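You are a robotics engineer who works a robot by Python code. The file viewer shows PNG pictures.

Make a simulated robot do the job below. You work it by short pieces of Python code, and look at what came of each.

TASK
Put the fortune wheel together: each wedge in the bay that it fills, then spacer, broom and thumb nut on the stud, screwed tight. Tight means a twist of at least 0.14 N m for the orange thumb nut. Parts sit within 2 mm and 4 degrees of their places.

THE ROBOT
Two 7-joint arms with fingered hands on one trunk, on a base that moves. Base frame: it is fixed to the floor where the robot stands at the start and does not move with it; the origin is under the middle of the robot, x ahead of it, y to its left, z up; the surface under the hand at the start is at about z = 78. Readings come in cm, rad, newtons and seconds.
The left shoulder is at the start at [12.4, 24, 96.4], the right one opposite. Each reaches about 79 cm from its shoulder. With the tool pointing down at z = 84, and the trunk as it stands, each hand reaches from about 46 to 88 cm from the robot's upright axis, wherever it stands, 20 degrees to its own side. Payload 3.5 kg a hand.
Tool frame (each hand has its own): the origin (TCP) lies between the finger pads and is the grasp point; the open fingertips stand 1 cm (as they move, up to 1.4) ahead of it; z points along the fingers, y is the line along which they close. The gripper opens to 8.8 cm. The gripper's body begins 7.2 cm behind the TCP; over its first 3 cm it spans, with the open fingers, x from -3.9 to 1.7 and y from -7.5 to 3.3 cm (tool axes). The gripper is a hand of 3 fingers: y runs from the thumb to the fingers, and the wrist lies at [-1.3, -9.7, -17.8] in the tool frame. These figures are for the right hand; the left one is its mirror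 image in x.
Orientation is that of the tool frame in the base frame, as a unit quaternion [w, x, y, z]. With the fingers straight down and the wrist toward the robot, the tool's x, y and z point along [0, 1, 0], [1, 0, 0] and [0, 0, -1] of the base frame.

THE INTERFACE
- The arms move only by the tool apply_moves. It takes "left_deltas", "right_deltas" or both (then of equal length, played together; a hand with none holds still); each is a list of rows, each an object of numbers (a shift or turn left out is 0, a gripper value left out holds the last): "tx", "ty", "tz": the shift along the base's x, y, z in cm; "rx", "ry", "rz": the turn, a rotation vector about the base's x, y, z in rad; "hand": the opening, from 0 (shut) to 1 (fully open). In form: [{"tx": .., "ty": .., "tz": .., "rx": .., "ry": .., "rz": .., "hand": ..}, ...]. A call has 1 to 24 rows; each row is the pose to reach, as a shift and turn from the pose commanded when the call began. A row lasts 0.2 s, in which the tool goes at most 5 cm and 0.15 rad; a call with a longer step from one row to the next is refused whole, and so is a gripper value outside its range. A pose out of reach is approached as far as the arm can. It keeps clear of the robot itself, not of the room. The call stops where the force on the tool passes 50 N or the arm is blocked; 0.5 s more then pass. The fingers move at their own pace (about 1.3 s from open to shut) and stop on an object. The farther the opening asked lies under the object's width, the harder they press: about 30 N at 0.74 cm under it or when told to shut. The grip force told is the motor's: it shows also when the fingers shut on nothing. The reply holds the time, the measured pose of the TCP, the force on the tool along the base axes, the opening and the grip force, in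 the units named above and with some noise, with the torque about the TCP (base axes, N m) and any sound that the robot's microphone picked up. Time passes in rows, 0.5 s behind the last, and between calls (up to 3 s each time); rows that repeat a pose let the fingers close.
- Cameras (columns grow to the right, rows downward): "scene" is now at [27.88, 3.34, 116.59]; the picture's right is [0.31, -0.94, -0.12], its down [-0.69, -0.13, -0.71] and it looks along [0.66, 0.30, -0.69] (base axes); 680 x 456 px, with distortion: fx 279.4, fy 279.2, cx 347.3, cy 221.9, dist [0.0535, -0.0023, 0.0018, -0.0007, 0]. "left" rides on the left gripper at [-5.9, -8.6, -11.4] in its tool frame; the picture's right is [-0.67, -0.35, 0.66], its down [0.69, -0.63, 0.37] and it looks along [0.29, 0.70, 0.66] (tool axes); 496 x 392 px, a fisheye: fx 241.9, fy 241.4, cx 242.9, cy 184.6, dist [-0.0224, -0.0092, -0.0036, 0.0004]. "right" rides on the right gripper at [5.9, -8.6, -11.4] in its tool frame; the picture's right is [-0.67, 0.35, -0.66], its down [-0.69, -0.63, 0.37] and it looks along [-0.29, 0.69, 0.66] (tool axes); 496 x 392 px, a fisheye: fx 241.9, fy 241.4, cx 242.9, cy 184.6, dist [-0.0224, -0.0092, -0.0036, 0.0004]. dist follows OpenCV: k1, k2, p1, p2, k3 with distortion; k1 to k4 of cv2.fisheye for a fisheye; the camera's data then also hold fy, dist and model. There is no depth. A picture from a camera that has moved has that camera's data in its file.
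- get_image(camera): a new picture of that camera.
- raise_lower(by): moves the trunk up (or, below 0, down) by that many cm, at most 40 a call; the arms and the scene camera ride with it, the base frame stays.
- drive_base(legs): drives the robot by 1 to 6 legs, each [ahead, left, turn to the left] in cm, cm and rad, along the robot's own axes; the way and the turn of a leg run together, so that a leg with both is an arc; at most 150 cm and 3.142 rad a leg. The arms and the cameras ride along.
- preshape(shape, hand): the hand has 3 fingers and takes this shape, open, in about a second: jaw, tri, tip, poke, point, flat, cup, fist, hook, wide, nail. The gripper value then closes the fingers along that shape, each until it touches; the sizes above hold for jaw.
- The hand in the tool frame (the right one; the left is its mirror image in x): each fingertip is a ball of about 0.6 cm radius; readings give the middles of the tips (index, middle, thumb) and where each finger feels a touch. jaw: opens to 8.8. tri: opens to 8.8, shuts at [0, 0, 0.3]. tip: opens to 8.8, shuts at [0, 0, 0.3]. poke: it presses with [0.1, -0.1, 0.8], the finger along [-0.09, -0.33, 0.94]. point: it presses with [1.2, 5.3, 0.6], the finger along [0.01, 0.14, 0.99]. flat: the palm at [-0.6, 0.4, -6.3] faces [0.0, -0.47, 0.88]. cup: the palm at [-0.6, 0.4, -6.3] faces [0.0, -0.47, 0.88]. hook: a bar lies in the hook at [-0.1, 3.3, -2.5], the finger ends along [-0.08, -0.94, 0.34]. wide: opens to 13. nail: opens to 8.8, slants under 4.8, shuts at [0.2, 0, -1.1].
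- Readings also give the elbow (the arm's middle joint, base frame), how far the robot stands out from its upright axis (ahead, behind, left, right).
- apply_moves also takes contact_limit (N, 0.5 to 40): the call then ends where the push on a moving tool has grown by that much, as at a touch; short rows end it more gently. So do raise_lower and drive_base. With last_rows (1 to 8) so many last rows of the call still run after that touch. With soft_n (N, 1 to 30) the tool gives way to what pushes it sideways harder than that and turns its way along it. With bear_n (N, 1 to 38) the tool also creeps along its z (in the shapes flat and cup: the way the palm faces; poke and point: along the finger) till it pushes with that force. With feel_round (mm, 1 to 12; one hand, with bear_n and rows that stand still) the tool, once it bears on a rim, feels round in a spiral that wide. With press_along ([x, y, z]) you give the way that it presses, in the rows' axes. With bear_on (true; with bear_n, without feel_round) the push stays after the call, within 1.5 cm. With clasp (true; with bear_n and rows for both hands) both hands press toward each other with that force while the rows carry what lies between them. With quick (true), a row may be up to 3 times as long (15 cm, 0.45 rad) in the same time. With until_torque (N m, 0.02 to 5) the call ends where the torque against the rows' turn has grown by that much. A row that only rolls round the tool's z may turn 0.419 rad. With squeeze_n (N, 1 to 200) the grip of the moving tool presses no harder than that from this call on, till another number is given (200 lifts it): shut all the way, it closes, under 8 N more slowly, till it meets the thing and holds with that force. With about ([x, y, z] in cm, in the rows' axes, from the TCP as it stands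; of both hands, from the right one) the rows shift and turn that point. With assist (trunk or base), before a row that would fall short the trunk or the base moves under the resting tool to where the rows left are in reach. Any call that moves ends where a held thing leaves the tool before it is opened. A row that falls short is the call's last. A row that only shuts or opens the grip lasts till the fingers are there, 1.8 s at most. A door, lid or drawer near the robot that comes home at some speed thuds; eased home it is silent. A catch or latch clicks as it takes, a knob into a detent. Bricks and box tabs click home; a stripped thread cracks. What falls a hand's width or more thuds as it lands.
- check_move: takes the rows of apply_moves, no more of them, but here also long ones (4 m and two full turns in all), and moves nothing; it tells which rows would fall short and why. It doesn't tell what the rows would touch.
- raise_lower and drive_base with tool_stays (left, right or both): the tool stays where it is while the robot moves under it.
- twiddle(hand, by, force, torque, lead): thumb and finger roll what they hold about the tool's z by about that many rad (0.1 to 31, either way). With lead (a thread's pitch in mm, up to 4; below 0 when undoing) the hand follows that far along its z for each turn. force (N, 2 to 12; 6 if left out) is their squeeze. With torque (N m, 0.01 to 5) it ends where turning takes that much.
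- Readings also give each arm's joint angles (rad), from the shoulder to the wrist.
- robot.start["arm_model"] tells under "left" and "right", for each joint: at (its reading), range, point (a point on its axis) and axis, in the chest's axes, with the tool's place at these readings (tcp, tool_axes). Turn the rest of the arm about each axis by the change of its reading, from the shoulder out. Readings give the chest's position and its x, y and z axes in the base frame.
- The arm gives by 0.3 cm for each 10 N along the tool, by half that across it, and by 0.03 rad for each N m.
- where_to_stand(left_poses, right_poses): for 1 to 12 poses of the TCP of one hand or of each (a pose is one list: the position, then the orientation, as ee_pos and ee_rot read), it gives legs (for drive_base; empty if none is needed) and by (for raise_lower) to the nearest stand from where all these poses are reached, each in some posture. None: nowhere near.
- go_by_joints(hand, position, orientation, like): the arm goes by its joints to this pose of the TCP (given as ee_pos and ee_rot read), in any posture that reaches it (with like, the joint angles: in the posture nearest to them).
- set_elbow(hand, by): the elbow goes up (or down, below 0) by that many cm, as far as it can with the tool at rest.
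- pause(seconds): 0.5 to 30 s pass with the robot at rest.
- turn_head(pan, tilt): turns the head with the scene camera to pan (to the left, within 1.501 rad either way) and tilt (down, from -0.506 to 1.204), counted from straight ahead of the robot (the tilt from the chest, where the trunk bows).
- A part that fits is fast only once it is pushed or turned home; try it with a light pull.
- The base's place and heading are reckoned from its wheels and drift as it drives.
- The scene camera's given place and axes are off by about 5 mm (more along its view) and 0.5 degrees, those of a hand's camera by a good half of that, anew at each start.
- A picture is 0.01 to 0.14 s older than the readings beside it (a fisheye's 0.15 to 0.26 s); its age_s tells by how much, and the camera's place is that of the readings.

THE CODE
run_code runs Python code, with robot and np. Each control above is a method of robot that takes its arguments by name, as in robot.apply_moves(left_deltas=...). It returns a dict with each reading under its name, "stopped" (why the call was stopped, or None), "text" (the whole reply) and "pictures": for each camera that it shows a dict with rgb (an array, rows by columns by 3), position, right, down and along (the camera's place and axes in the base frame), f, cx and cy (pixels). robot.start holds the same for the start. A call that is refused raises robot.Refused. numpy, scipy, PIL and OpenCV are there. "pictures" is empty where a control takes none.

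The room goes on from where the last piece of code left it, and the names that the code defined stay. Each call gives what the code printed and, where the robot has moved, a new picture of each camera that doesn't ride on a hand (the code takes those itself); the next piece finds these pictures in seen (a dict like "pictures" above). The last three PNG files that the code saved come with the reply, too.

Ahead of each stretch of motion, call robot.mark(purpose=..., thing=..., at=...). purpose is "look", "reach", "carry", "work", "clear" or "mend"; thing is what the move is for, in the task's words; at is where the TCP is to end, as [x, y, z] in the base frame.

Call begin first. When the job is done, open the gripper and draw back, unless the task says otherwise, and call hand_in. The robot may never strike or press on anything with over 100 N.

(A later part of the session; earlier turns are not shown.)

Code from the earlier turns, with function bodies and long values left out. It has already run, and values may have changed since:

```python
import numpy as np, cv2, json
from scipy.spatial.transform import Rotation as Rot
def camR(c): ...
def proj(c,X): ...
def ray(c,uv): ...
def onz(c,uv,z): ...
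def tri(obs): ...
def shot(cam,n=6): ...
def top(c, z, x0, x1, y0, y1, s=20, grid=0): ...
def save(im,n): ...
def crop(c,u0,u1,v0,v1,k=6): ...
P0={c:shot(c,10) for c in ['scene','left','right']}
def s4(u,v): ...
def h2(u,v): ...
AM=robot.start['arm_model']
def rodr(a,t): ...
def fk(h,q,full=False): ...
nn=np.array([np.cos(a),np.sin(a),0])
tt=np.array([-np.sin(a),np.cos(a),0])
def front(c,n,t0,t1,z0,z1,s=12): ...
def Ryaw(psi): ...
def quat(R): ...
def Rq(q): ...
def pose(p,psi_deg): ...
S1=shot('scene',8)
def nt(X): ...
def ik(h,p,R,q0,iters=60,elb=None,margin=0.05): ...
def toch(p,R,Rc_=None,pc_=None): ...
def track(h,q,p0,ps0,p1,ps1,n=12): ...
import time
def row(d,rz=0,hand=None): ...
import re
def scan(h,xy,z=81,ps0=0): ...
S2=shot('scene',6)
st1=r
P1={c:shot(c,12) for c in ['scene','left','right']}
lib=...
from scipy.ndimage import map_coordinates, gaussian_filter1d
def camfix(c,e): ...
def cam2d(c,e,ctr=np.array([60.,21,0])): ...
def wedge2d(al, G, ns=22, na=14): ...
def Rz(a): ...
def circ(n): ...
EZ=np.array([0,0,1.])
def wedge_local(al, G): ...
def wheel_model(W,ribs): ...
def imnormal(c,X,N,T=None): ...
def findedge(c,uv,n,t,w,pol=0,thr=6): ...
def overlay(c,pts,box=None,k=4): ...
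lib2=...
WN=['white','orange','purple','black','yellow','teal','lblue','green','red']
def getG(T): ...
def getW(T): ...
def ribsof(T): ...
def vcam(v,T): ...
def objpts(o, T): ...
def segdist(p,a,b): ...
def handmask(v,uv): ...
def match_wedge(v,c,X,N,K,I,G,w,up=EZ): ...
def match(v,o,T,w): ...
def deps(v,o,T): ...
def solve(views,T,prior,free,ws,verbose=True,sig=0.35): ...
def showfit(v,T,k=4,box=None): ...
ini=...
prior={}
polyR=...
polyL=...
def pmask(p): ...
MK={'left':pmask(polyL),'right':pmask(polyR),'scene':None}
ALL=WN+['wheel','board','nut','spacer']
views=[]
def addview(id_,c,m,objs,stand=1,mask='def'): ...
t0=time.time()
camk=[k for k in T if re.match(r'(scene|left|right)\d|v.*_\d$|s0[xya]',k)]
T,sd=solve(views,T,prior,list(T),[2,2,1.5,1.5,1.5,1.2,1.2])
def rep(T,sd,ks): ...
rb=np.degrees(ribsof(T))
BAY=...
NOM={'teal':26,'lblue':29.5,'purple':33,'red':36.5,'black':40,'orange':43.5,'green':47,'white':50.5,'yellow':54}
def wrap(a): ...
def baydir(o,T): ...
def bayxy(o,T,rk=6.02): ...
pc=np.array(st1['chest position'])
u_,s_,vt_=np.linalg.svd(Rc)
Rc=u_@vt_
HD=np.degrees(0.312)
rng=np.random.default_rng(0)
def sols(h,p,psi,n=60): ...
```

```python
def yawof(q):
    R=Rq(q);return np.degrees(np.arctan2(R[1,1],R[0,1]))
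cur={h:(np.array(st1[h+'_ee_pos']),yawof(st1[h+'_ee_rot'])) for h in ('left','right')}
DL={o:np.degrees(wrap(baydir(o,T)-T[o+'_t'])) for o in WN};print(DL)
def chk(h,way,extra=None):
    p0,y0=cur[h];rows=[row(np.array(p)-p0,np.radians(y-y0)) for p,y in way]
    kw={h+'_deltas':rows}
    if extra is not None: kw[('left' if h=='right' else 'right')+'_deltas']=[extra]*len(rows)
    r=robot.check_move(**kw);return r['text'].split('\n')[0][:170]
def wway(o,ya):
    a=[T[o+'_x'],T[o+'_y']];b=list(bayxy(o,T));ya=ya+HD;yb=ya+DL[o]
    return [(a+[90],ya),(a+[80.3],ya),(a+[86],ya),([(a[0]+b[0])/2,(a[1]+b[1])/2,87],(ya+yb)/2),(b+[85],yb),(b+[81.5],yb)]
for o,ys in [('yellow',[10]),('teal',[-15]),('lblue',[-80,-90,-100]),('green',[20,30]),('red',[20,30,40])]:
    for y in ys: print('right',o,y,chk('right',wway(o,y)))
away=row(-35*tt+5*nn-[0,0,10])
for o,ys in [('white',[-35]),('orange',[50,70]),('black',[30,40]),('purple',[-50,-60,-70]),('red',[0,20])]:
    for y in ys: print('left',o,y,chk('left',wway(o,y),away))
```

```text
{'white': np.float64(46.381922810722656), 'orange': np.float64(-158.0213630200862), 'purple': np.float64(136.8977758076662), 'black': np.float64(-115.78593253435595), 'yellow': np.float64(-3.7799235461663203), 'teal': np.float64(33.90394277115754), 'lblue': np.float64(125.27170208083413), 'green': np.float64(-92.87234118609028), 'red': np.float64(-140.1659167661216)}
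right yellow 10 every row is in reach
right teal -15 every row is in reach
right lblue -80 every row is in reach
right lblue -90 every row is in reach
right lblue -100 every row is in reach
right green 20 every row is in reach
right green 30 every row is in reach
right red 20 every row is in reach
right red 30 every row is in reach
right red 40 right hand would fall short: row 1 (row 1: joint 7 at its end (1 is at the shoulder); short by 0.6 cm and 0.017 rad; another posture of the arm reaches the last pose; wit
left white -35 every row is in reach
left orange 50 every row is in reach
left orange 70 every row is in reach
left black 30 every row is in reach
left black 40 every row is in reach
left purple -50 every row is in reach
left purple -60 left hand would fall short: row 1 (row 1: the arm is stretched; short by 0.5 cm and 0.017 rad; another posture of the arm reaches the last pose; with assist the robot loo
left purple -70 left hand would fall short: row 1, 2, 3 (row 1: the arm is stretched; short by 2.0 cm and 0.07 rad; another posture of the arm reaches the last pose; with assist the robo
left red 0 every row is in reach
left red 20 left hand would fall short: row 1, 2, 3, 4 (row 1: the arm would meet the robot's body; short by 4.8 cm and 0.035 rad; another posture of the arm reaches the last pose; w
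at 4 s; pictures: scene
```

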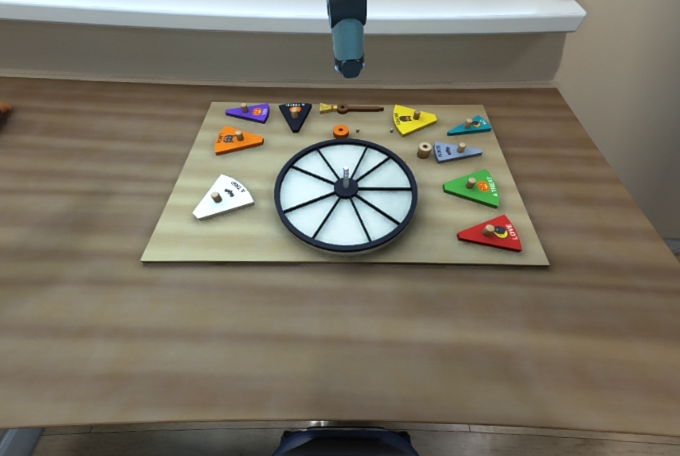

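```python
lib3=r'''
from scipy.interpolate import CubicSpline, PchipInterpolator
ST={}
def upd(r):
    for k,v in r.items():
        if k!='pictures': ST[k]=v
    return r
def pos(h): return np.array(ST[h+'_ee_pos'],float)
def rot(h): return Rq(ST[h+'_ee_rot'])
def yaw(h):
    y=yawof(ST[h+'_ee_rot']);return y
def brief(r,hs=('left','right')):
    print('t',r.get('t'),'stopped:',r['stopped'])
    for h in hs:
        R=Rq(r[h+'_ee_rot'])
        print(h,r[h+'_ee_pos'],'yaw %.2f'%yawof(r[h+'_ee_rot']),'zaxis',np.round(R[:2,2]*1000).tolist(),'F',r[h+'_wrist_force'],'M',r[h+'_wrist_torque'],'w',r[h+'_grip_width'],'gf',r[h+'_grasp_force'])
        print('   tips',r[h+'_fingertips'],'q',r[h+'_joint angles'],'elbow',r[h+'_elbow'])
    std=('t:','left_ee','right_ee','left_wrist_f','right_wrist_f','left_wrist_t','right_wrist_t','left_grip','right_grip','left_grasp','right_grasp','left_shape','right_shape','left_fingertips','right_fingertips','left_joint','right_joint','left_elbow','right_elbow','trunk travel','stands out','chest axes','head pan','robot x','chest pos')
    for l in r['text'].split('\n'):
        if not l.startswith(std): print('   >',l)
    print('   base',r.get('robot x, y, heading'),'chest',r.get('chest position'))
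def plan(h,way,v=3.6,w=0.14,n=None,hand=None,hspan=(0,0.6),ease=0.25,tilt=None):
    # way: list of (xyz, yaw_deg) ; yaw continuous, counted on from the present reading
    p0=pos(h);y0=yaw(h);R0=rot(h)
    K=np.array([np.r_[p0,y0]]+[np.r_[p,y] for p,y in way],float)
    d=np.maximum(np.linalg.norm(np.diff(K[:,:3],axis=0),axis=1)/v,np.abs(np.radians(np.diff(K[:,3])))/w)+1e-3
    s=np.r_[0,np.cumsum(d)];f=PchipInterpolator(s,K) if len(K)>2 else (lambda x:K[0]+(K[1]-K[0])*(np.asarray(x)/s[-1])[:,None])
    ss=np.linspace(0,s[-1],400);D=f(ss)
    dd=np.maximum(np.linalg.norm(np.diff(D[:,:3],axis=0),axis=1)/v,np.abs(np.radians(np.diff(D[:,3])))/w)+1e-9;L=np.r_[0,np.cumsum(dd)]
    need=max(2,int(np.ceil(L[-1]+min(3,1+L[-1]*ease))));n=n or need
    # trapezoid speed
    best=None
    for ramp in (4,3,2.5,2,1.5,1):
        k=np.arange(n)+1;sp=np.minimum(1,np.minimum(k/ramp,(n+1-k)/(ramp*1.3)) if ramp>1 else 1.*k);u=np.cumsum(sp)/sp.sum()
        if L[-1]/sp.sum()*sp.max()<=1.03: break
    Q=f(np.interp(u*L[-1],L,ss));rows=[]
    Rl=Ryaw(np.radians(y0));tv=Rot.from_matrix(R0@Rl.T).as_rotvec()
    for i,q in enumerate(Q):
        Rt=Ryaw(np.radians(q[3]));tl=np.zeros(3) if tilt is None else np.asarray(tilt)
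        Rt=Rot.from_rotvec(tv*(1-u[i])+tl*u[i]).as_matrix()@Rt
        rv=Rot.from_matrix(Rt@R0.T).as_rotvec();dp=q[:3]-p0
        rw={k_:round(float(x),4) for k_,x in zip(('tx','ty','tz','rx','ry','rz'),np.r_[dp,rv])}
        if hand is not None:
            a=np.clip(((i+1)/n-hspan[0])/(hspan[1]-hspan[0]),0,1);rw['hand']=round(float(hand[0]+(hand[1]-hand[0])*a),4)
        rows.append(rw)
    return rows
def go(h,rows,check=True,show=True,**kw):
    if check:
        c=robot.check_move(**{h+'_deltas':rows})
        if 'every row is in reach' not in c['text']: print('NOT MOVED',c['text']); return None
    r=upd(robot.apply_moves(**{h+'_deltas':rows},**kw))
    if show: brief(r,(h,))
    return r
'''
exec(lib3)
upd(st1)
T['Ro'],T['ri'],T['rk']=T['Ro']-0.17,T['ri']-0.17,T['rk']-0.17;T['g']=0.2
prior['Ro']=(10.4,0.01)
for o in WN: T[o+'_al']=np.radians(NOM[o]/2);prior[o+'_al']=(T[o+'_al'],0.0005)
T,sd=solve(views,T,prior,list(T),[1.5,1.2])
rep(T,sd,[k for k in T if not k.startswith('v') and k.split('_')[0] not in WN and not k.startswith('rib')])
o='green';kx=np.array([T[o+'_x'],T[o+'_y']])
robot.mark(purpose="reach",thing="green wedge",at=[kx[0],kx[1],80.3])
rows=plan('right',[([kx[0]-3,kx[1]+2.5,93],HD+20),([kx[0],kx[1],84.5],HD+25)],hand=(1,0.34))
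print(len(rows))
r=go('right',rows)
A=shot('right',8);save(crop(A,0,496,0,392,3),'r.png')
```

```text
1.5 7782 med|r| 0.103
1.2 7746 med|r| 0.099
Ro=10.401(0.010)  ri=2.139(0.052)  g=0.225(0.021)  rk=6.057(0.033)  th=0.766(0.013)  kr=0.523(0.013)  kh=1.437(0.022)  zb=78.778(0.258)  w_x=59.856(0.212)  w_y=21.826(0.126)  w_Rin=10.409(0.058)  w_Rout=11.182(0.063)  w_rh=1.913(0.028)  w_w=0.236(0.017)  zf=80.002(0.251)  hrim=0.720(0.029)  hhub=0.849(0.118)  hrib=0.525(0.027)  hlow=-0.052(0.069)  s0x=-0.248(0.051)  s0y=0.495(0.074)  s0a=0.010(0.001)  b_x=65.555(0.245)  b_y=23.590(0.135)  b_r=0.310(0.002)  b_a=17.948(0.104)  b_b=27.911(0.155)  nut_x=73.176(0.290)  nut_y=27.274(0.148)  nut_r=1.417(0.028)  nut_h=1.279(0.070)  nut_rh=0.359(0.048)  spacer_x=72.847(0.286)  spacer_y=11.584(0.142)  spacer_r=1.043(0.027)  spacer_h=1.975(0.064)  spacer_rh=0.377(0.047)  scene0=-0.023(0.128)  scene1=-0.033(0.081)  scene2=0.225(0.104)  scene3=0.006(0.001)  scene4=0.002(0.001)  scene5=-0.005(0.002)  left0=0.137(0.142)  left1=0.003(0.126)  left2=-0.292(0.160)  left3=-0.000(0.002)  left4=0.005(0.002)  left5=-0.006(0.002)  right0=0.049(0.108)  right1=0.028(0.115)  right2=-0.125(0.130)  right3=-0.002(0.002)  right4=0.001(0.002)  right5=0.002(0.002)
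13
t 7.5 stopped: None
right [67.06, 3.22, 84.62] yaw 42.72 zaxis [-3.0, -1.0] F [1.2, 0.6, -0.4] M [0.04, -0.01, 0.02] w 3.0 gf 0.0
   tips [[0.51, 1.99, 0.37], [-0.92, 2.12, 0.31], [0.04, -2.17, 0.3]] q [2.086, 1.494, -1.627, 2.093, -2.037, 1.012, -2.648] elbow [50.49, -31.0, 107.5]
   > right joints allow a turn about the tool's z of: [6.283, -0.175]
   base [6.7, 4.12, 0.312] chest [14.79, 6.8, 97.87]
at 7 s; pictures: scene, r.png
```

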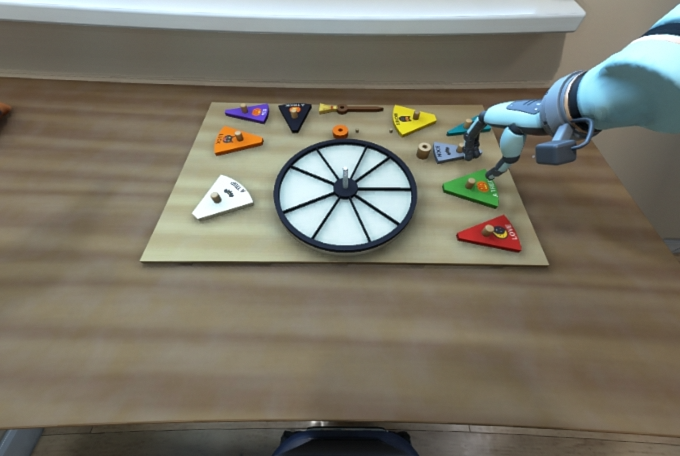

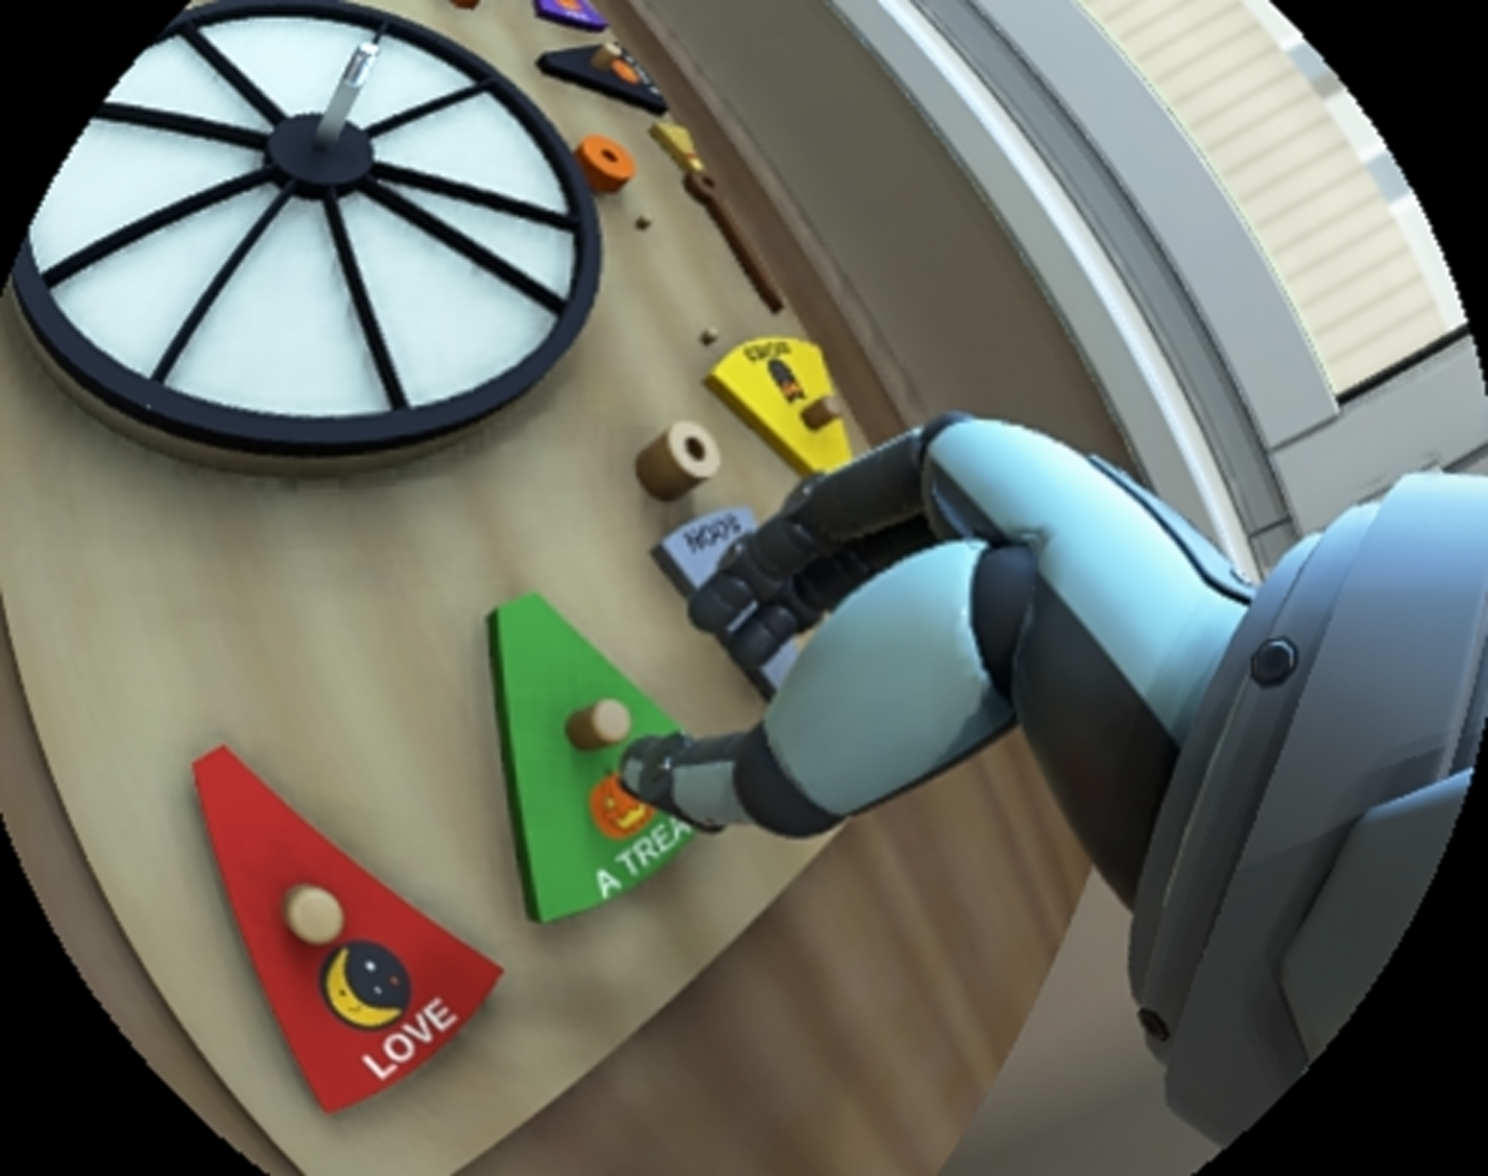

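```python
polyR2=np.array([(950,405),(800,470),(685,590),(685,635),(760,690),(745,725),(615,730),(612,790),(700,840),(830,845),(1010,730),(1120,900),(1120,1176),(1488,1176),(1488,470),(1400,470),(1250,580),(1100,440)])/3
MK['right']=pmask(polyR2)
prior.pop('Ro')
v=addview('g1',A,'right',['green','red','lblue','yellow','wheel','spacer','nut','board'])
for i in range(6): prior['vg1_%d'%i]=(0,.03 if i<3 else .0012)
t0=time.time()
T1,sd=solve([v],T,{},['vg1_%d'%i for i in range(6)],[8,6,4,3,2,1.5])
print([round(T1['vg1_%d'%i],4) for i in range(6)])
T,sd=solve(views,T1,prior,list(T),[2,1.5,1.2,1.2])
def repall():
    rep(T,sd,[k for k in T if not k.startswith('v') and k.split('_')[0] not in WN and not k.startswith('rib')])
    for o in WN: print(o,np.round([T[o+'_x'],T[o+'_y'],np.degrees(T[o+'_t']),np.degrees(2*T[o+'_al'])],2))
    rb=np.degrees(ribsof(T));print(np.round(rb,2),np.round((np.roll(rb,-1)-rb)%360,2))
    for v in views: print(v['id'],np.round([T['v%s_%d'%(v['id'],i)]*(1 if i<3 else 100) for i in range(6)],2),'med %.2f'%np.median(np.abs(np.concatenate([x[2] for x in v['res'].values()]))))
repall()
save(showfit(v,T,4),'a.png')
```

```text
8 654 med|r| 1.137
6 650 med|r| 0.262
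4 644 med|r| 0.180
3 642 med|r| 0.196
2 637 med|r| 0.201
1.5 633 med|r| 0.194
[np.float64(-0.1133), np.float64(-0.143), np.float64(0.0085), np.float64(0.0016), np.float64(-0.0025), np.float64(-0.0002)]
2 8430 med|r| 0.103
1.5 8417 med|r| 0.103
1.2 8378 med|r| 0.103
1.2 8377 med|r| 0.102
Ro=10.550(0.082)  ri=2.252(0.083)  g=0.268(0.030)  rk=6.190(0.083)  th=0.771(0.011)  kr=0.530(0.012)  kh=1.440(0.020)  zb=78.634(0.111)  w_x=60.081(0.084)  w_y=21.815(0.083)  w_Rin=10.448(0.019)  w_Rout=11.217(0.022)  w_rh=1.919(0.023)  w_w=0.231(0.015)  zf=79.837(0.108)  hrim=0.740(0.024)  hhub=0.822(0.086)  hrib=0.545(0.023)  hlow=-0.048(0.060)  s0x=-0.263(0.045)  s0y=0.463(0.048)  s0a=0.010(0.001)  b_x=65.797(0.094)  b_y=23.569(0.086)  b_r=0.309(0.002)  b_a=18.012(0.042)  b_b=28.003(0.049)  nut_x=73.382(0.108)  nut_y=27.263(0.091)  nut_r=1.426(0.024)  nut_h=1.334(0.048)  nut_rh=0.364(0.042)  spacer_x=73.099(0.104)  spacer_y=11.526(0.091)  spacer_r=1.053(0.020)  spacer_h=1.984(0.044)  spacer_rh=0.392(0.037)  scene0=0.038(0.102)  scene1=-0.088(0.076)  scene2=0.294(0.088)  scene3=0.006(0.001)  scene4=0.003(0.001)  scene5=-0.005(0.001)  left0=0.084(0.108)  left1=-0.037(0.094)  left2=-0.143(0.099)  left3=0.001(0.002)  left4=0.005(0.002)  left5=-0.006(0.002)  right0=0.038(0.083)  right1=-0.015(0.095)  right2=0.017(0.094)  right3=-0.002(0.001)  right4=0.001(0.001)  right5=0.002(0.001)
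white [ 52.07  40.1  -23.92  50.53]
orange [ 65.63  43.91 107.44  43.5 ]
purple [ 73.05  47.03 -72.63  33.  ]
black [74.79 37.27 23.99 40.  ]
yellow [ 81.94  14.62 111.49  54.  ]
teal [ 82.29   5.   -49.86  26.  ]
lblue [ 75.28   5.48 107.64  29.51]
green [ 67.4    3.16 -72.39  46.97]
red [ 59.07   0.05 -66.88  36.49]
[  -2.84   47.72   80.68  134.66  171.23 -141.89 -112.31  -72.35  -28.84] [50.56 32.96 53.98 36.57 46.87 29.59 39.96 43.51 26.  ]
1scene [ 0.    0.    0.01 -0.03  0.02 -0.01] med 0.09
1left [ 0.01 -0.01 -0.    0.05  0.08 -0.02] med 0.11
1right [ 0.01 -0.01 -0.01  0.04  0.02  0.05] med 0.11
0scene [-0.    0.    0.01 -0.06 -0.02 -0.05] med 0.10
0left [-0.01  0.01  0.   -0.04 -0.04 -0.03] med 0.11
0right [ 0.02  0.01 -0.   -0.07  0.11  0.  ] med 0.10
S1 [-0.01 -0.   -0.01  0.06 -0.02 -0.02] med 0.09
S2 [ 0.01 -0.   -0.    0.05  0.03  0.06] med 0.10
g1 [-0.03 -0.    0.02  0.02 -0.12 -0.04] med 0.14
at 7 s; pictures: a.png
```

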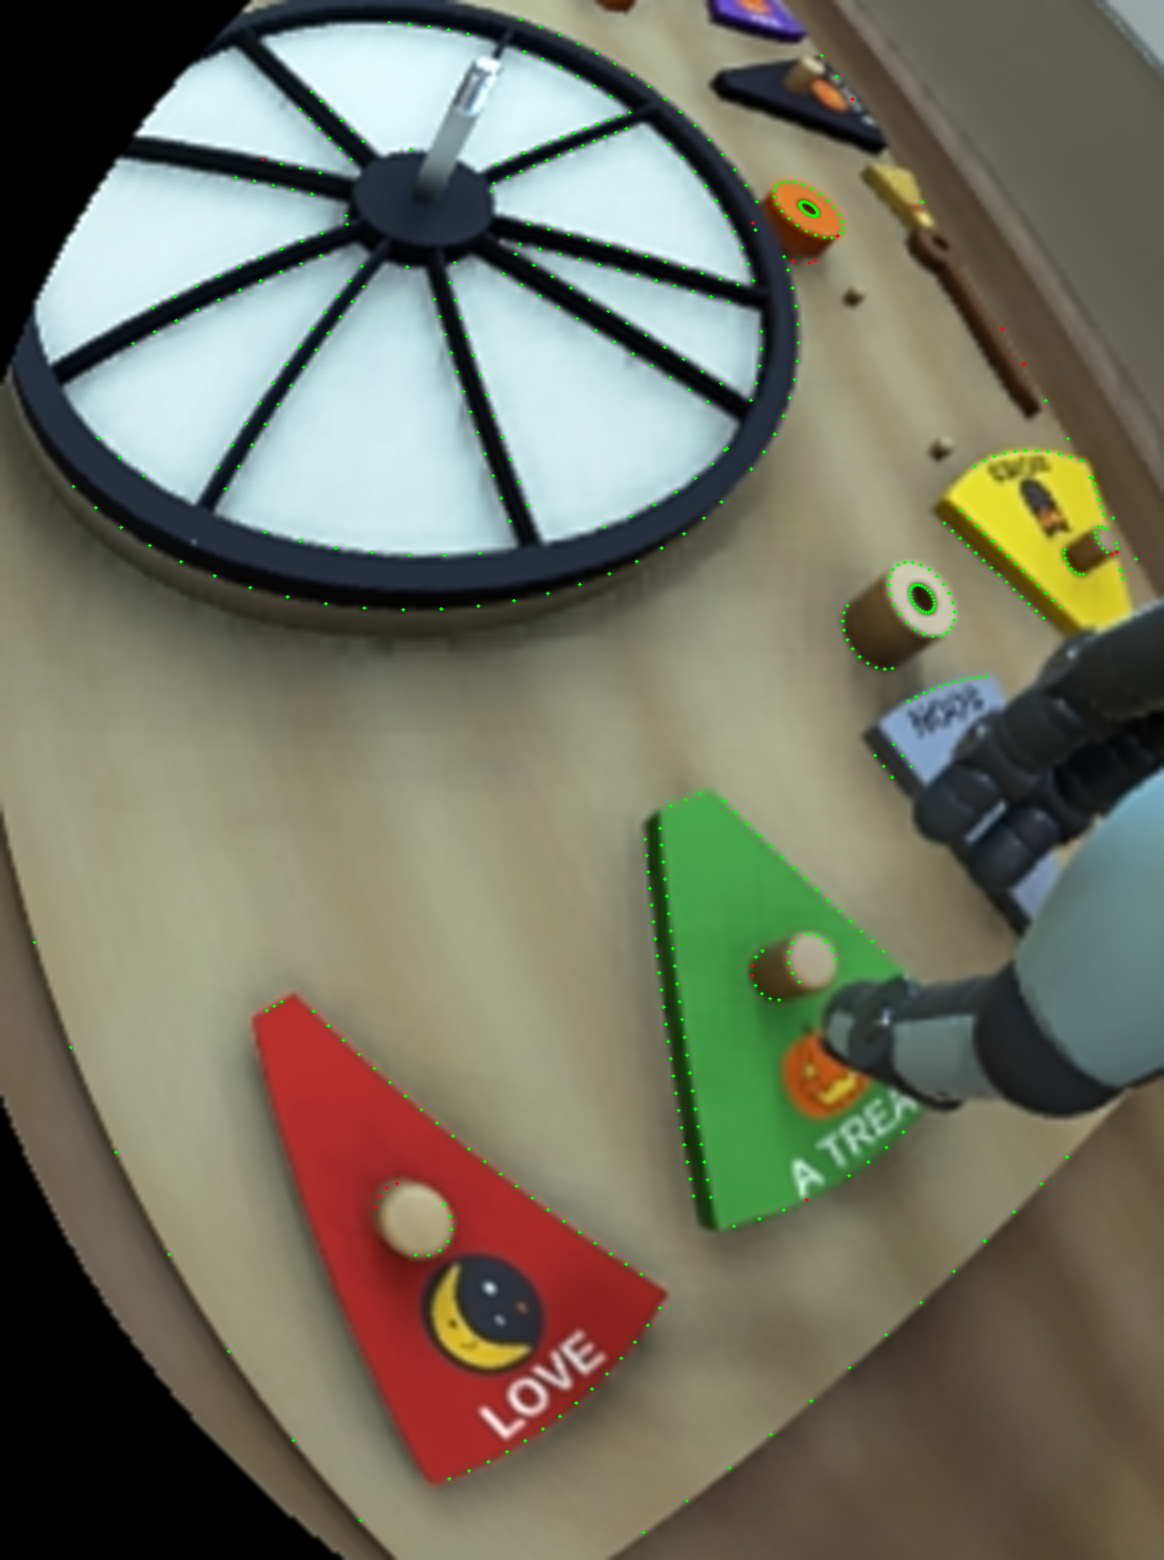

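```python
def tipsover(v,h,T,k=5):
    c=vcam(v,T);R=v['R'];p=v['p'];pts=[]
    for tp in v['tips']:
        X=p+R@np.array(tp);d=X-c['position'];d/=np.linalg.norm(d);a=np.cross(d,EZ);a/=np.linalg.norm(a);b=np.cross(d,a);cc=circ(24)
        pts.append((proj(c,X+0.6*(cc[:,:1]*a+cc[:,1:2]*b)),(0,255,0)))
    return overlay(v['c'],pts,(170,326,160,310),k)
def stamp(v,h): v.update(p=pos(h),R=rot(h),tips=ST[h+'_fingertips'],h=h)
stamp(v,'right');save(tipsover(v,'right',T,7),'a.png')
def grasp_xy(h,kxy,psi):
    off=np.array([-0.18 if h=='right' else 0.18,0.07,0]);return np.array(kxy)-(Ryaw(np.radians(psi))@off)[:2]
psi=yaw('right');g=grasp_xy('right',[T['green_x'],T['green_y']],psi);zg=T['zb']+T['th']+1.2
print(g,zg)
rows=plan('right',[([g[0],g[1],zg+1.8],psi),([g[0],g[1],zg],psi)],v=1.2)
r=go('right',rows,contact_limit=4)
if r['stopped'] is None:
    B=shot('right',4)
    r=go('right',[{'hand':0.0}],check=False,squeeze_n=8)
C=shot('right',8);save(np.hstack([crop(B,130,330,150,330,4),crop(C,130,330,150,330,4)]),'r.png')
```

```text
[67.22  3.25] 80.60524816006746
t 10.1 stopped: None
right [67.29, 3.27, 80.68] yaw 42.71 zaxis [-2.0, -4.0] F [0.6, 0.0, -0.4] M [-0.01, -0.01, 0.0] w 3.0 gf 0.0
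   tips [[0.51, 1.99, 0.37], [-0.92, 2.12, 0.31], [0.04, -2.17, 0.3]] q [2.007, 1.466, -1.667, 2.096, -2.142, 0.927, -2.548] elbow [51.38, -30.51, 105.97]
   > right joints allow a turn about the tool's z of: [6.283, -0.175]
   base [6.7, 4.12, 0.312] chest [14.76, 6.82, 97.96]
t 11.6 stopped: None
right [67.29, 3.27, 80.68] yaw 42.72 zaxis [-3.0, -1.0] F [-1.1, 1.5, 0.3] M [0.03, -0.01, 0.01] w 0.55 gf 5.5
   tips [[0.5, 1.02, 0.27], [-0.85, 0.56, 0.18], [0.01, -0.95, 0.19]] q [2.007, 1.466, -1.667, 2.096, -2.142, 0.927, -2.548] elbow [51.38, -30.51, 105.97]
   > left_mean force: [0.08, 0.07, 0.01]
   > right_mean force: [-0.07, 0.14, 0.0]
   > right_touch: [[0.42, 0.7, 0.33], [-0.55, 0.32, 0.27], [-0.02, -0.56, 0.29]]
   > right joints allow a turn about the tool's z of: [6.283, -0.175]
   base [6.7, 4.12, 0.312] chest [14.77, 6.82, 97.96]
at 12 s; pictures: scene, a.png, r.png
```

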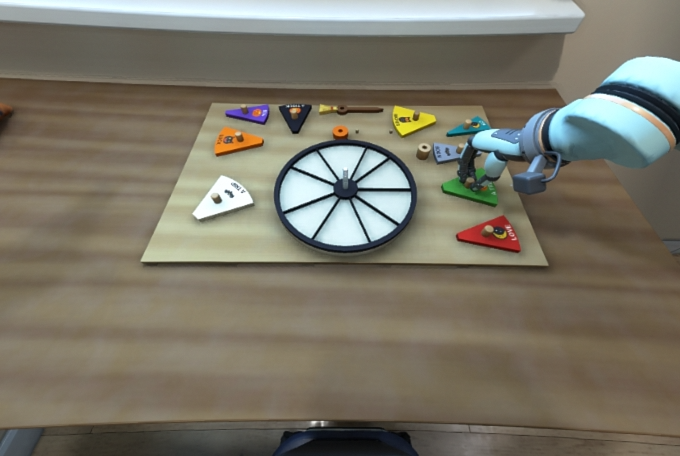

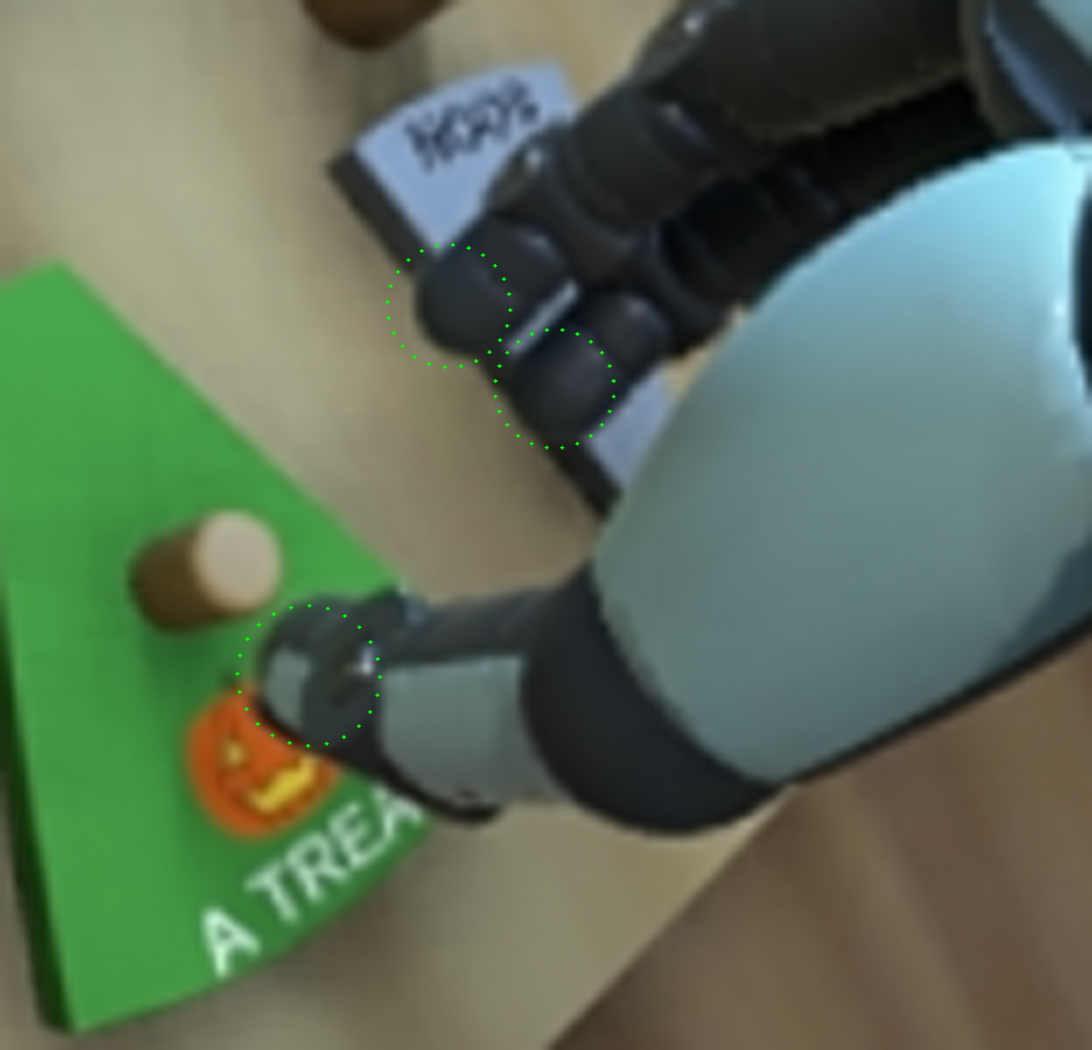

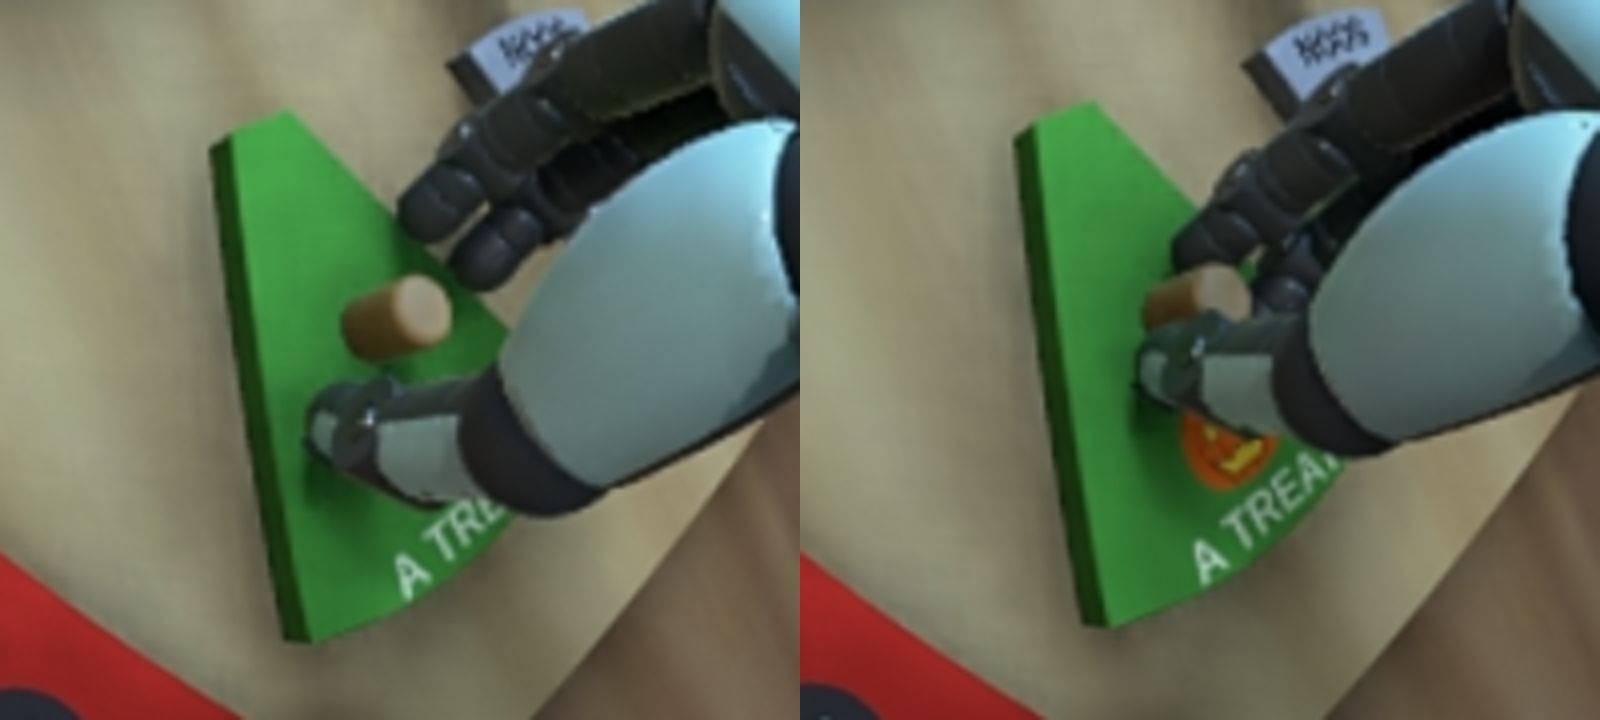

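```python
lib4=r'''
polyRc=np.array([(316,135),(300,148),(263,163),(234,188),(220,208),(213,225),(211,250),(226,256),(247,262),(275,267),(337,243),(373,300),(373,392),(496,392),(496,156),(466,156),(416,193),(366,146)],float)
MKC={'right':pmask(polyRc),'left':pmask(np.c_[2*242.9-polyRc[:,0],polyRc[:,1]]*1.0)}
MKC['left'][150:,:12]=1
MKO={'right':pmask(polyR2),'left':pmask(np.c_[2*242.9-polyR2[:,0],polyR2[:,1]]*1.0)}
def wmodel(o,T,x):
    X,N,K,I=wedge_local(T[o+'_al'],getG(T));Q=Rot.from_rotvec([x[4],x[5],0]).as_matrix()@Rz(x[3])
    return X@Q.T+x[:3],N@Q.T,K,I,Q[:,2]
def fit_wedge(o,vs,x0,sg=(.5,.5,.3,.1,.08,.08),ws=(6,5,4,3,2,1.5,1.5,1.2),T_=None,mu=None):
    T_=T_ or T;x=np.array(x0,float);mu=x.copy() if mu is None else np.array(mu,float);sg=np.array(sg)
    for w in ws:
        H=np.diag(1/sg**2);g=(x-mu)/sg**2;X,N,K,I,up=wmodel(o,T_,x);dX=[wmodel(o,T_,x+1e-4*np.eye(6)[j])[0] for j in range(6)];rs=[]
        for v in vs:
            c=vcam(v,T_);i,q,n,wt=match_wedge(v,c,X,N,K,I,getG(T_),w if v['m']!='scene' else min(w,2.5),up)
            V=c['position']-X[i];fc=(V*N[i]).sum(1)
            k=np.ones(len(i),bool)
            if o=='black': k&=~((K[i]==0)&(fc>0))
            if v.get('toponly'): k&=(K[i]!=1)
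            i,q,n,wt=i[k],q[k],n[k],wt[k]
            if len(i)<3: v['wres']=None;continue
            r=((proj(c,X[i])-q)*n).sum(1);J=np.stack([(((proj(c,d[i])-q)*n).sum(1)-r)/1e-4 for d in dX],1)
            Wt=wt**2/(1+(r/max(.35,w*.3))**2)/0.8**2;H+=J.T@(J*Wt[:,None]);g+=J.T@(Wt*r);rs.append(r);v['wres']=(proj(c,X[i]),r)
        x-=np.linalg.solve(H,g)
    rs=np.concatenate(rs);s=np.sqrt(np.diag(np.linalg.inv(H)))
    print(o,'knob foot',np.round(x[:3],2),'dir %.2f tilt %.1f %.1f'%tuple(np.degrees(x[3:])),'sd',np.round(s[:3],3).tolist(),np.round(np.degrees(s[3:]),2).tolist(),'n',len(rs),'med %.2f'%np.median(np.abs(rs)))
    return x
def wshow(v,o,x,k=5,T_=None,box=None):
    T_=T_ or T;c=vcam(v,T_);X,N,K,I,up=wmodel(o,T_,x);pts=[(proj(c,X[K==0]),(255,255,0))]
    if v.get('wres'): p,r=v['wres'];pts+=[(p[np.abs(r)<.6],(255,0,255)),(p[np.abs(r)>=.6],(255,0,0))]
    for oo,(i,q,r) in v.get('res',{}).items():
        if oo=='wheel': p=proj(c,objpts(oo,T_)[0][i]);pts+=[(p[np.abs(r)<0.6],(0,255,0)),(p[np.abs(r)>=0.6],(255,0,0))]
    return overlay(v['c'],pts,box,k)
VN=[0]
def newview(h,objs,mask,n=8,keep=True,cam=None):
    VN[0]+=1;cam=cam or h;c=shot(cam,n);v=addview('%s%d'%(cam[0],VN[0]),c,cam,objs,1,mask)
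    if h: stamp(v,h)
    if not keep: views.pop()
    return v
def vkeys(v): return ['v%s_%d'%(v['id'],i) for i in range(6)]
def to_tool(x,p,R):
    Q=Rot.from_rotvec([x[4],x[5],0]).as_matrix()@Rz(x[3]);return R.T@(x[:3]-p),R.T@Q
def from_tool(hold,p,R):
    Q=R@hold[1];z=Q[:,2];ax=np.cross(EZ,z);tv=ax/max(np.linalg.norm(ax),1e-9)*np.arccos(np.clip(z[2],-1,1));Y=Rot.from_rotvec(tv).as_matrix().T@Q
    return np.r_[p+R@hold[0],np.arctan2(Y[1,0],Y[0,0]),tv[0],tv[1]]
RK=6.0
def baypose(o,T_=None):
    T_=T_ or T;return np.r_[bayxy(o,T_,RK),T_['zf']+T_['th'],baydir(o,T_),0,0]
def wpoly(o,x,n=8):
    al=T[o+'_al'];G=getG(T);a=np.linspace(-1,1,n)*(al-G['g']/G['Ro']);w=G['ri']*np.tan(al)-G['g']/np.cos(al)
    p=np.vstack([np.c_[G['Ro']*np.cos(a),G['Ro']*np.sin(a)],[[G['ri'],w],[G['ri'],-w]]])-[G['rk'],0]
    Q=Rot.from_rotvec([x[4],x[5],0]).as_matrix()@Rz(x[3]);return np.c_[p,np.zeros(len(p))]@Q.T+x[:3]
'''
exec(lib4)
vB=addview('gB',B,'right',['green','red','lblue','wheel','spacer','board'],1,MKO['right'])
vC=addview('gC',C,'right',['red','wheel','spacer','board'],1,MKC['right']);stamp(vC,'right')
T,sd=solve(views,T,prior,list(T),[3,2,1.5,1.2],verbose=False);repall()
x0=np.array([T['green_x'],T['green_y'],T['zb']+T['th'],T['green_t'],0,0])
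xB=fit_wedge('green',[vB],x0)
xC=fit_wedge('green',[vC],x0)
HOLD=to_tool(xC,pos('right'),rot('right'));print(HOLD[0])
save(wshow(vC,'green',xC,4),'a.png')
```

```text
Ro=10.520(0.079)  ri=2.236(0.080)  g=0.269(0.029)  rk=6.177(0.080)  th=0.769(0.010)  kr=0.532(0.010)  kh=1.438(0.020)  zb=78.714(0.103)  w_x=60.028(0.076)  w_y=21.765(0.078)  w_Rin=10.422(0.015)  w_Rout=11.186(0.018)  w_rh=1.912(0.020)  w_w=0.219(0.012)  zf=79.900(0.100)  hrim=0.750(0.019)  hhub=0.801(0.049)  hrib=0.577(0.017)  hlow=-0.052(0.044)  s0x=-0.254(0.045)  s0y=0.486(0.047)  s0a=0.010(0.001)  b_x=65.722(0.084)  b_y=23.504(0.079)  b_r=0.309(0.002)  b_a=17.952(0.037)  b_b=27.936(0.040)  nut_x=73.291(0.097)  nut_y=27.188(0.084)  nut_r=1.422(0.024)  nut_h=1.325(0.047)  nut_rh=0.363(0.042)  spacer_x=72.991(0.090)  spacer_y=11.489(0.083)  spacer_r=1.057(0.015)  spacer_h=1.985(0.029)  spacer_rh=0.403(0.027)  scene0=0.060(0.099)  scene1=-0.111(0.074)  scene2=0.298(0.087)  scene3=0.006(0.001)  scene4=0.003(0.001)  scene5=-0.004(0.001)  left0=0.134(0.106)  left1=-0.104(0.090)  left2=-0.145(0.097)  left3=0.001(0.002)  left4=0.006(0.002)  left5=-0.006(0.001)  right0=0.054(0.080)  right1=-0.009(0.091)  right2=0.051(0.091)  right3=-0.002(0.001)  right4=0.001(0.001)  right5=0.002(0.001)
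white [ 52.05  40.01 -23.96  50.53]
orange [ 65.57  43.8  107.41  43.5 ]
purple [ 72.96  46.9  -72.67  33.  ]
black [74.69 37.17 23.95 40.  ]
yellow [ 81.8   14.57 111.53  54.01]
teal [ 82.15   4.98 -49.91  26.  ]
lblue [ 75.17   5.46 107.65  29.51]
green [ 67.31   3.16 -72.37  46.97]
red [ 59.01   0.05 -66.93  36.49]
[  -2.83   47.63   80.68  134.64  171.21 -141.92 -112.3   -72.39  -28.82] [50.46 33.05 53.96 36.57 46.87 29.62 39.91 43.57 25.99]
1scene [ 0.    0.    0.01 -0.05  0.03 -0.  ] med 0.09
1left [ 0.01 -0.01 -0.    0.06  0.09 -0.01] med 0.12
1right [ 0.02 -0.   -0.02 -0.    0.05  0.06] med 0.12
0scene [-0.    0.01  0.01 -0.08 -0.   -0.07] med 0.10
0left [-0.01  0.01  0.   -0.05 -0.05 -0.04] med 0.11
0right [ 0.02  0.01 -0.   -0.09  0.13  0.01] med 0.10
S1 [-0.01 -0.01 -0.02  0.08 -0.03 -0.02] med 0.10
S2 [ 0.01 -0.   -0.    0.06  0.02  0.08] med 0.10
g1 [-0.05 -0.01 -0.06  0.06 -0.18  0.04] med 0.12
gB [-0.02 -0.01  0.07 -0.   -0.04 -0.06] med 0.14
gC [ 0.03  0.01  0.01  0.01  0.05 -0.04] med 0.11
green knob foot [67.33  3.18 79.45] dir -72.37 tilt -0.2 -0.3 sd [0.039, 0.024, 0.056] [0.74, 1.15, 0.99] n 76 med 0.16
green knob foot [67.47  3.34 79.47] dir -73.54 tilt -1.0 -0.1 sd [0.041, 0.032, 0.053] [0.75, 1.17, 0.98] n 62 med 0.11
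[-0.07  0.18  1.21]
at 12 s; pictures: a.png
```

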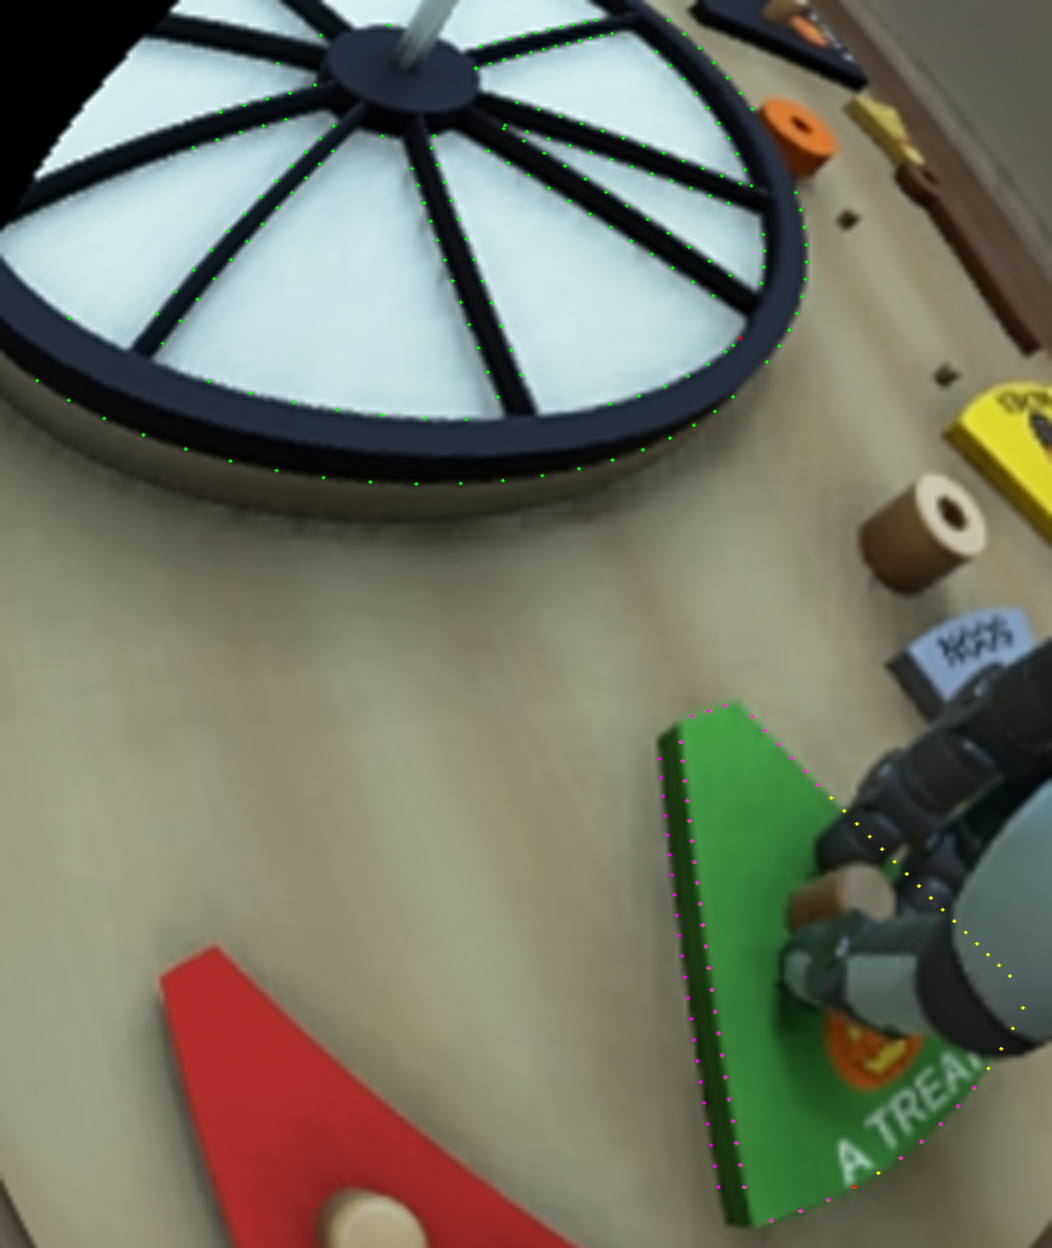

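```python
lib5=r'''
def tcp_for(hold,xt,yaw_near,tilt=None):
    # TCP position and yaw that put the held wedge at xt
    Rl=Ryaw(0.);x=from_tool(hold,np.zeros(3),Rl);ps=np.degrees(xt[3]-x[3]);ps=yaw_near+(ps-yaw_near+180)%360-180
    R=Ryaw(np.radians(ps))
    if tilt is not None: R=Rot.from_rotvec(tilt).as_matrix()@R
    return xt[:3]-R@hold[0],ps
def rowposes(h,rows):
    p0,R0=pos(h),rot(h);out=[(p0,R0)]
    for r in rows: out.append((p0+[r.get('tx',0),r.get('ty',0),r.get('tz',0)],Rot.from_rotvec([r.get('rx',0),r.get('ry',0),r.get('rz',0)]).as_matrix()@R0))
    return out
PLACED=set()
def obstacles(skip=None):
    ob=[('stud',T['w_x'],T['w_y'],0.4,84.9)]
    for o in WN:
        if o==skip: continue
        if o in PLACED: ob.append((o,*bayxy(o,T,RK),0.55,T['zf']+T['th']+T['kh']))
        else: ob.append((o,T[o+'_x'],T[o+'_y'],0.55,T['zb']+T['th']+T['kh']))
    for o in ('nut','spacer'):
        if o!=skip and o not in PLACED: ob.append((o,T[o+'_x'],T[o+'_y'],T[o+'_r'],T['zb']+T[o+'_h']))
    return ob
def clearance(h,rows,o,hold):
    best={}
    for p,R in rowposes(h,rows):
        x=from_tool(hold,p,R);P=wpoly(o,x);zb=P[:,2].min()-T['th']
        for nme,ox,oy,rr,zt in obstacles(o):
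            d=-cv2.pointPolygonTest(P[:,:2].astype(np.float32),(float(ox),float(oy)),True)-rr
            d=max(d,zb-zt);best[nme]=min(best.get(nme,99),d)
    return sorted([(round(v,1),k) for k,v in best.items()])[:3]
def carry_rows(h,o,hold,zt=87.0,hover=1.35,dl=None):
    xt=baypose(o);xt[2]+=hover;p0=pos(h);y0=yaw(h)
    p1,y1=tcp_for(hold,xt,y0+(DL[o] if dl is None else dl))
    d=p1-p0;f=lambda a,z:(np.r_[p0[:2]+a*d[:2],z])
    way=[(f(0,p0[2]+2.2),y0),(f(0.15,zt-1.2),y0+0.15*(y1-y0)),(f(0.5,zt),y0+0.55*(y1-y0)),(f(0.9,zt-1.2),y0+0.95*(y1-y0)),(p1,y1)]
    rows=plan(h,way,v=3.2,w=0.143)
    print('target',np.round(p1,2),round(y1,1),'rows',len(rows),'clear',clearance(h,rows,o,hold))
    return rows,p1,y1
'''
exec(lib5)
xC=fit_wedge('green',[vC],x0,sg=(.5,.5,.02,.1,.002,.002))
HOLD=to_tool(xC,pos('right'),rot('right'));print(HOLD[0])
rows,p1,y1=carry_rows('right','green',HOLD)
robot.mark(purpose="carry",thing="green wedge",at=[p1[0],p1[1],p1[2]-1.35])
r=go('right',rows)
vh=newview('right',['wheel','board'],MKC['right'])
vs=newview(None,['wheel','board'],None,cam='scene',keep=False)
save(crop(vh['c'],0,496,0,392,3),'r.png');save(crop(vs['c'],250,450,110,270,6),'s.png')
```

```text
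green knob foot [67.45  3.31 79.48] dir -72.96 tilt -0.0 -0.0 sd [0.016, 0.021, 0.019] [0.25, 0.11, 0.11] n 61 med 0.16
[-0.08  0.15  1.2 ]
target [54.19 20.41 83.22] -49.7 rows 16 clear [(1.3, 'stud'), (np.float64(2.9), 'red'), (4.5, 'lblue')]
t 14.5 stopped: stopped in row 12 (right hand): the held thing left the tool; the commanded pose is now the measured one
right [58.7, 14.63, 86.82] yaw -25.58 zaxis [0.0, -4.0] F [0.4, -0.1, 0.1] M [0.0, 0.04, 0.0] w 0.0 gf 6.0
   tips [[0.51, 0.45, 0.41], [-0.88, 0.22, 0.27], [-0.08, -0.36, 0.36]] q [2.381, 0.764, -1.689, 1.932, -2.335, 2.086, -1.497] elbow [54.0, -9.61, 113.15]
   > right joints allow a turn about the tool's z of: [4.712, -1.745]
   > stopped in row 12 (right hand): the held thing left the tool; the commanded pose is now the measured one
   base [6.7, 4.12, 0.312] chest [14.75, 6.83, 98.19]
at 14 s; pictures: scene, r.png, s.png
```

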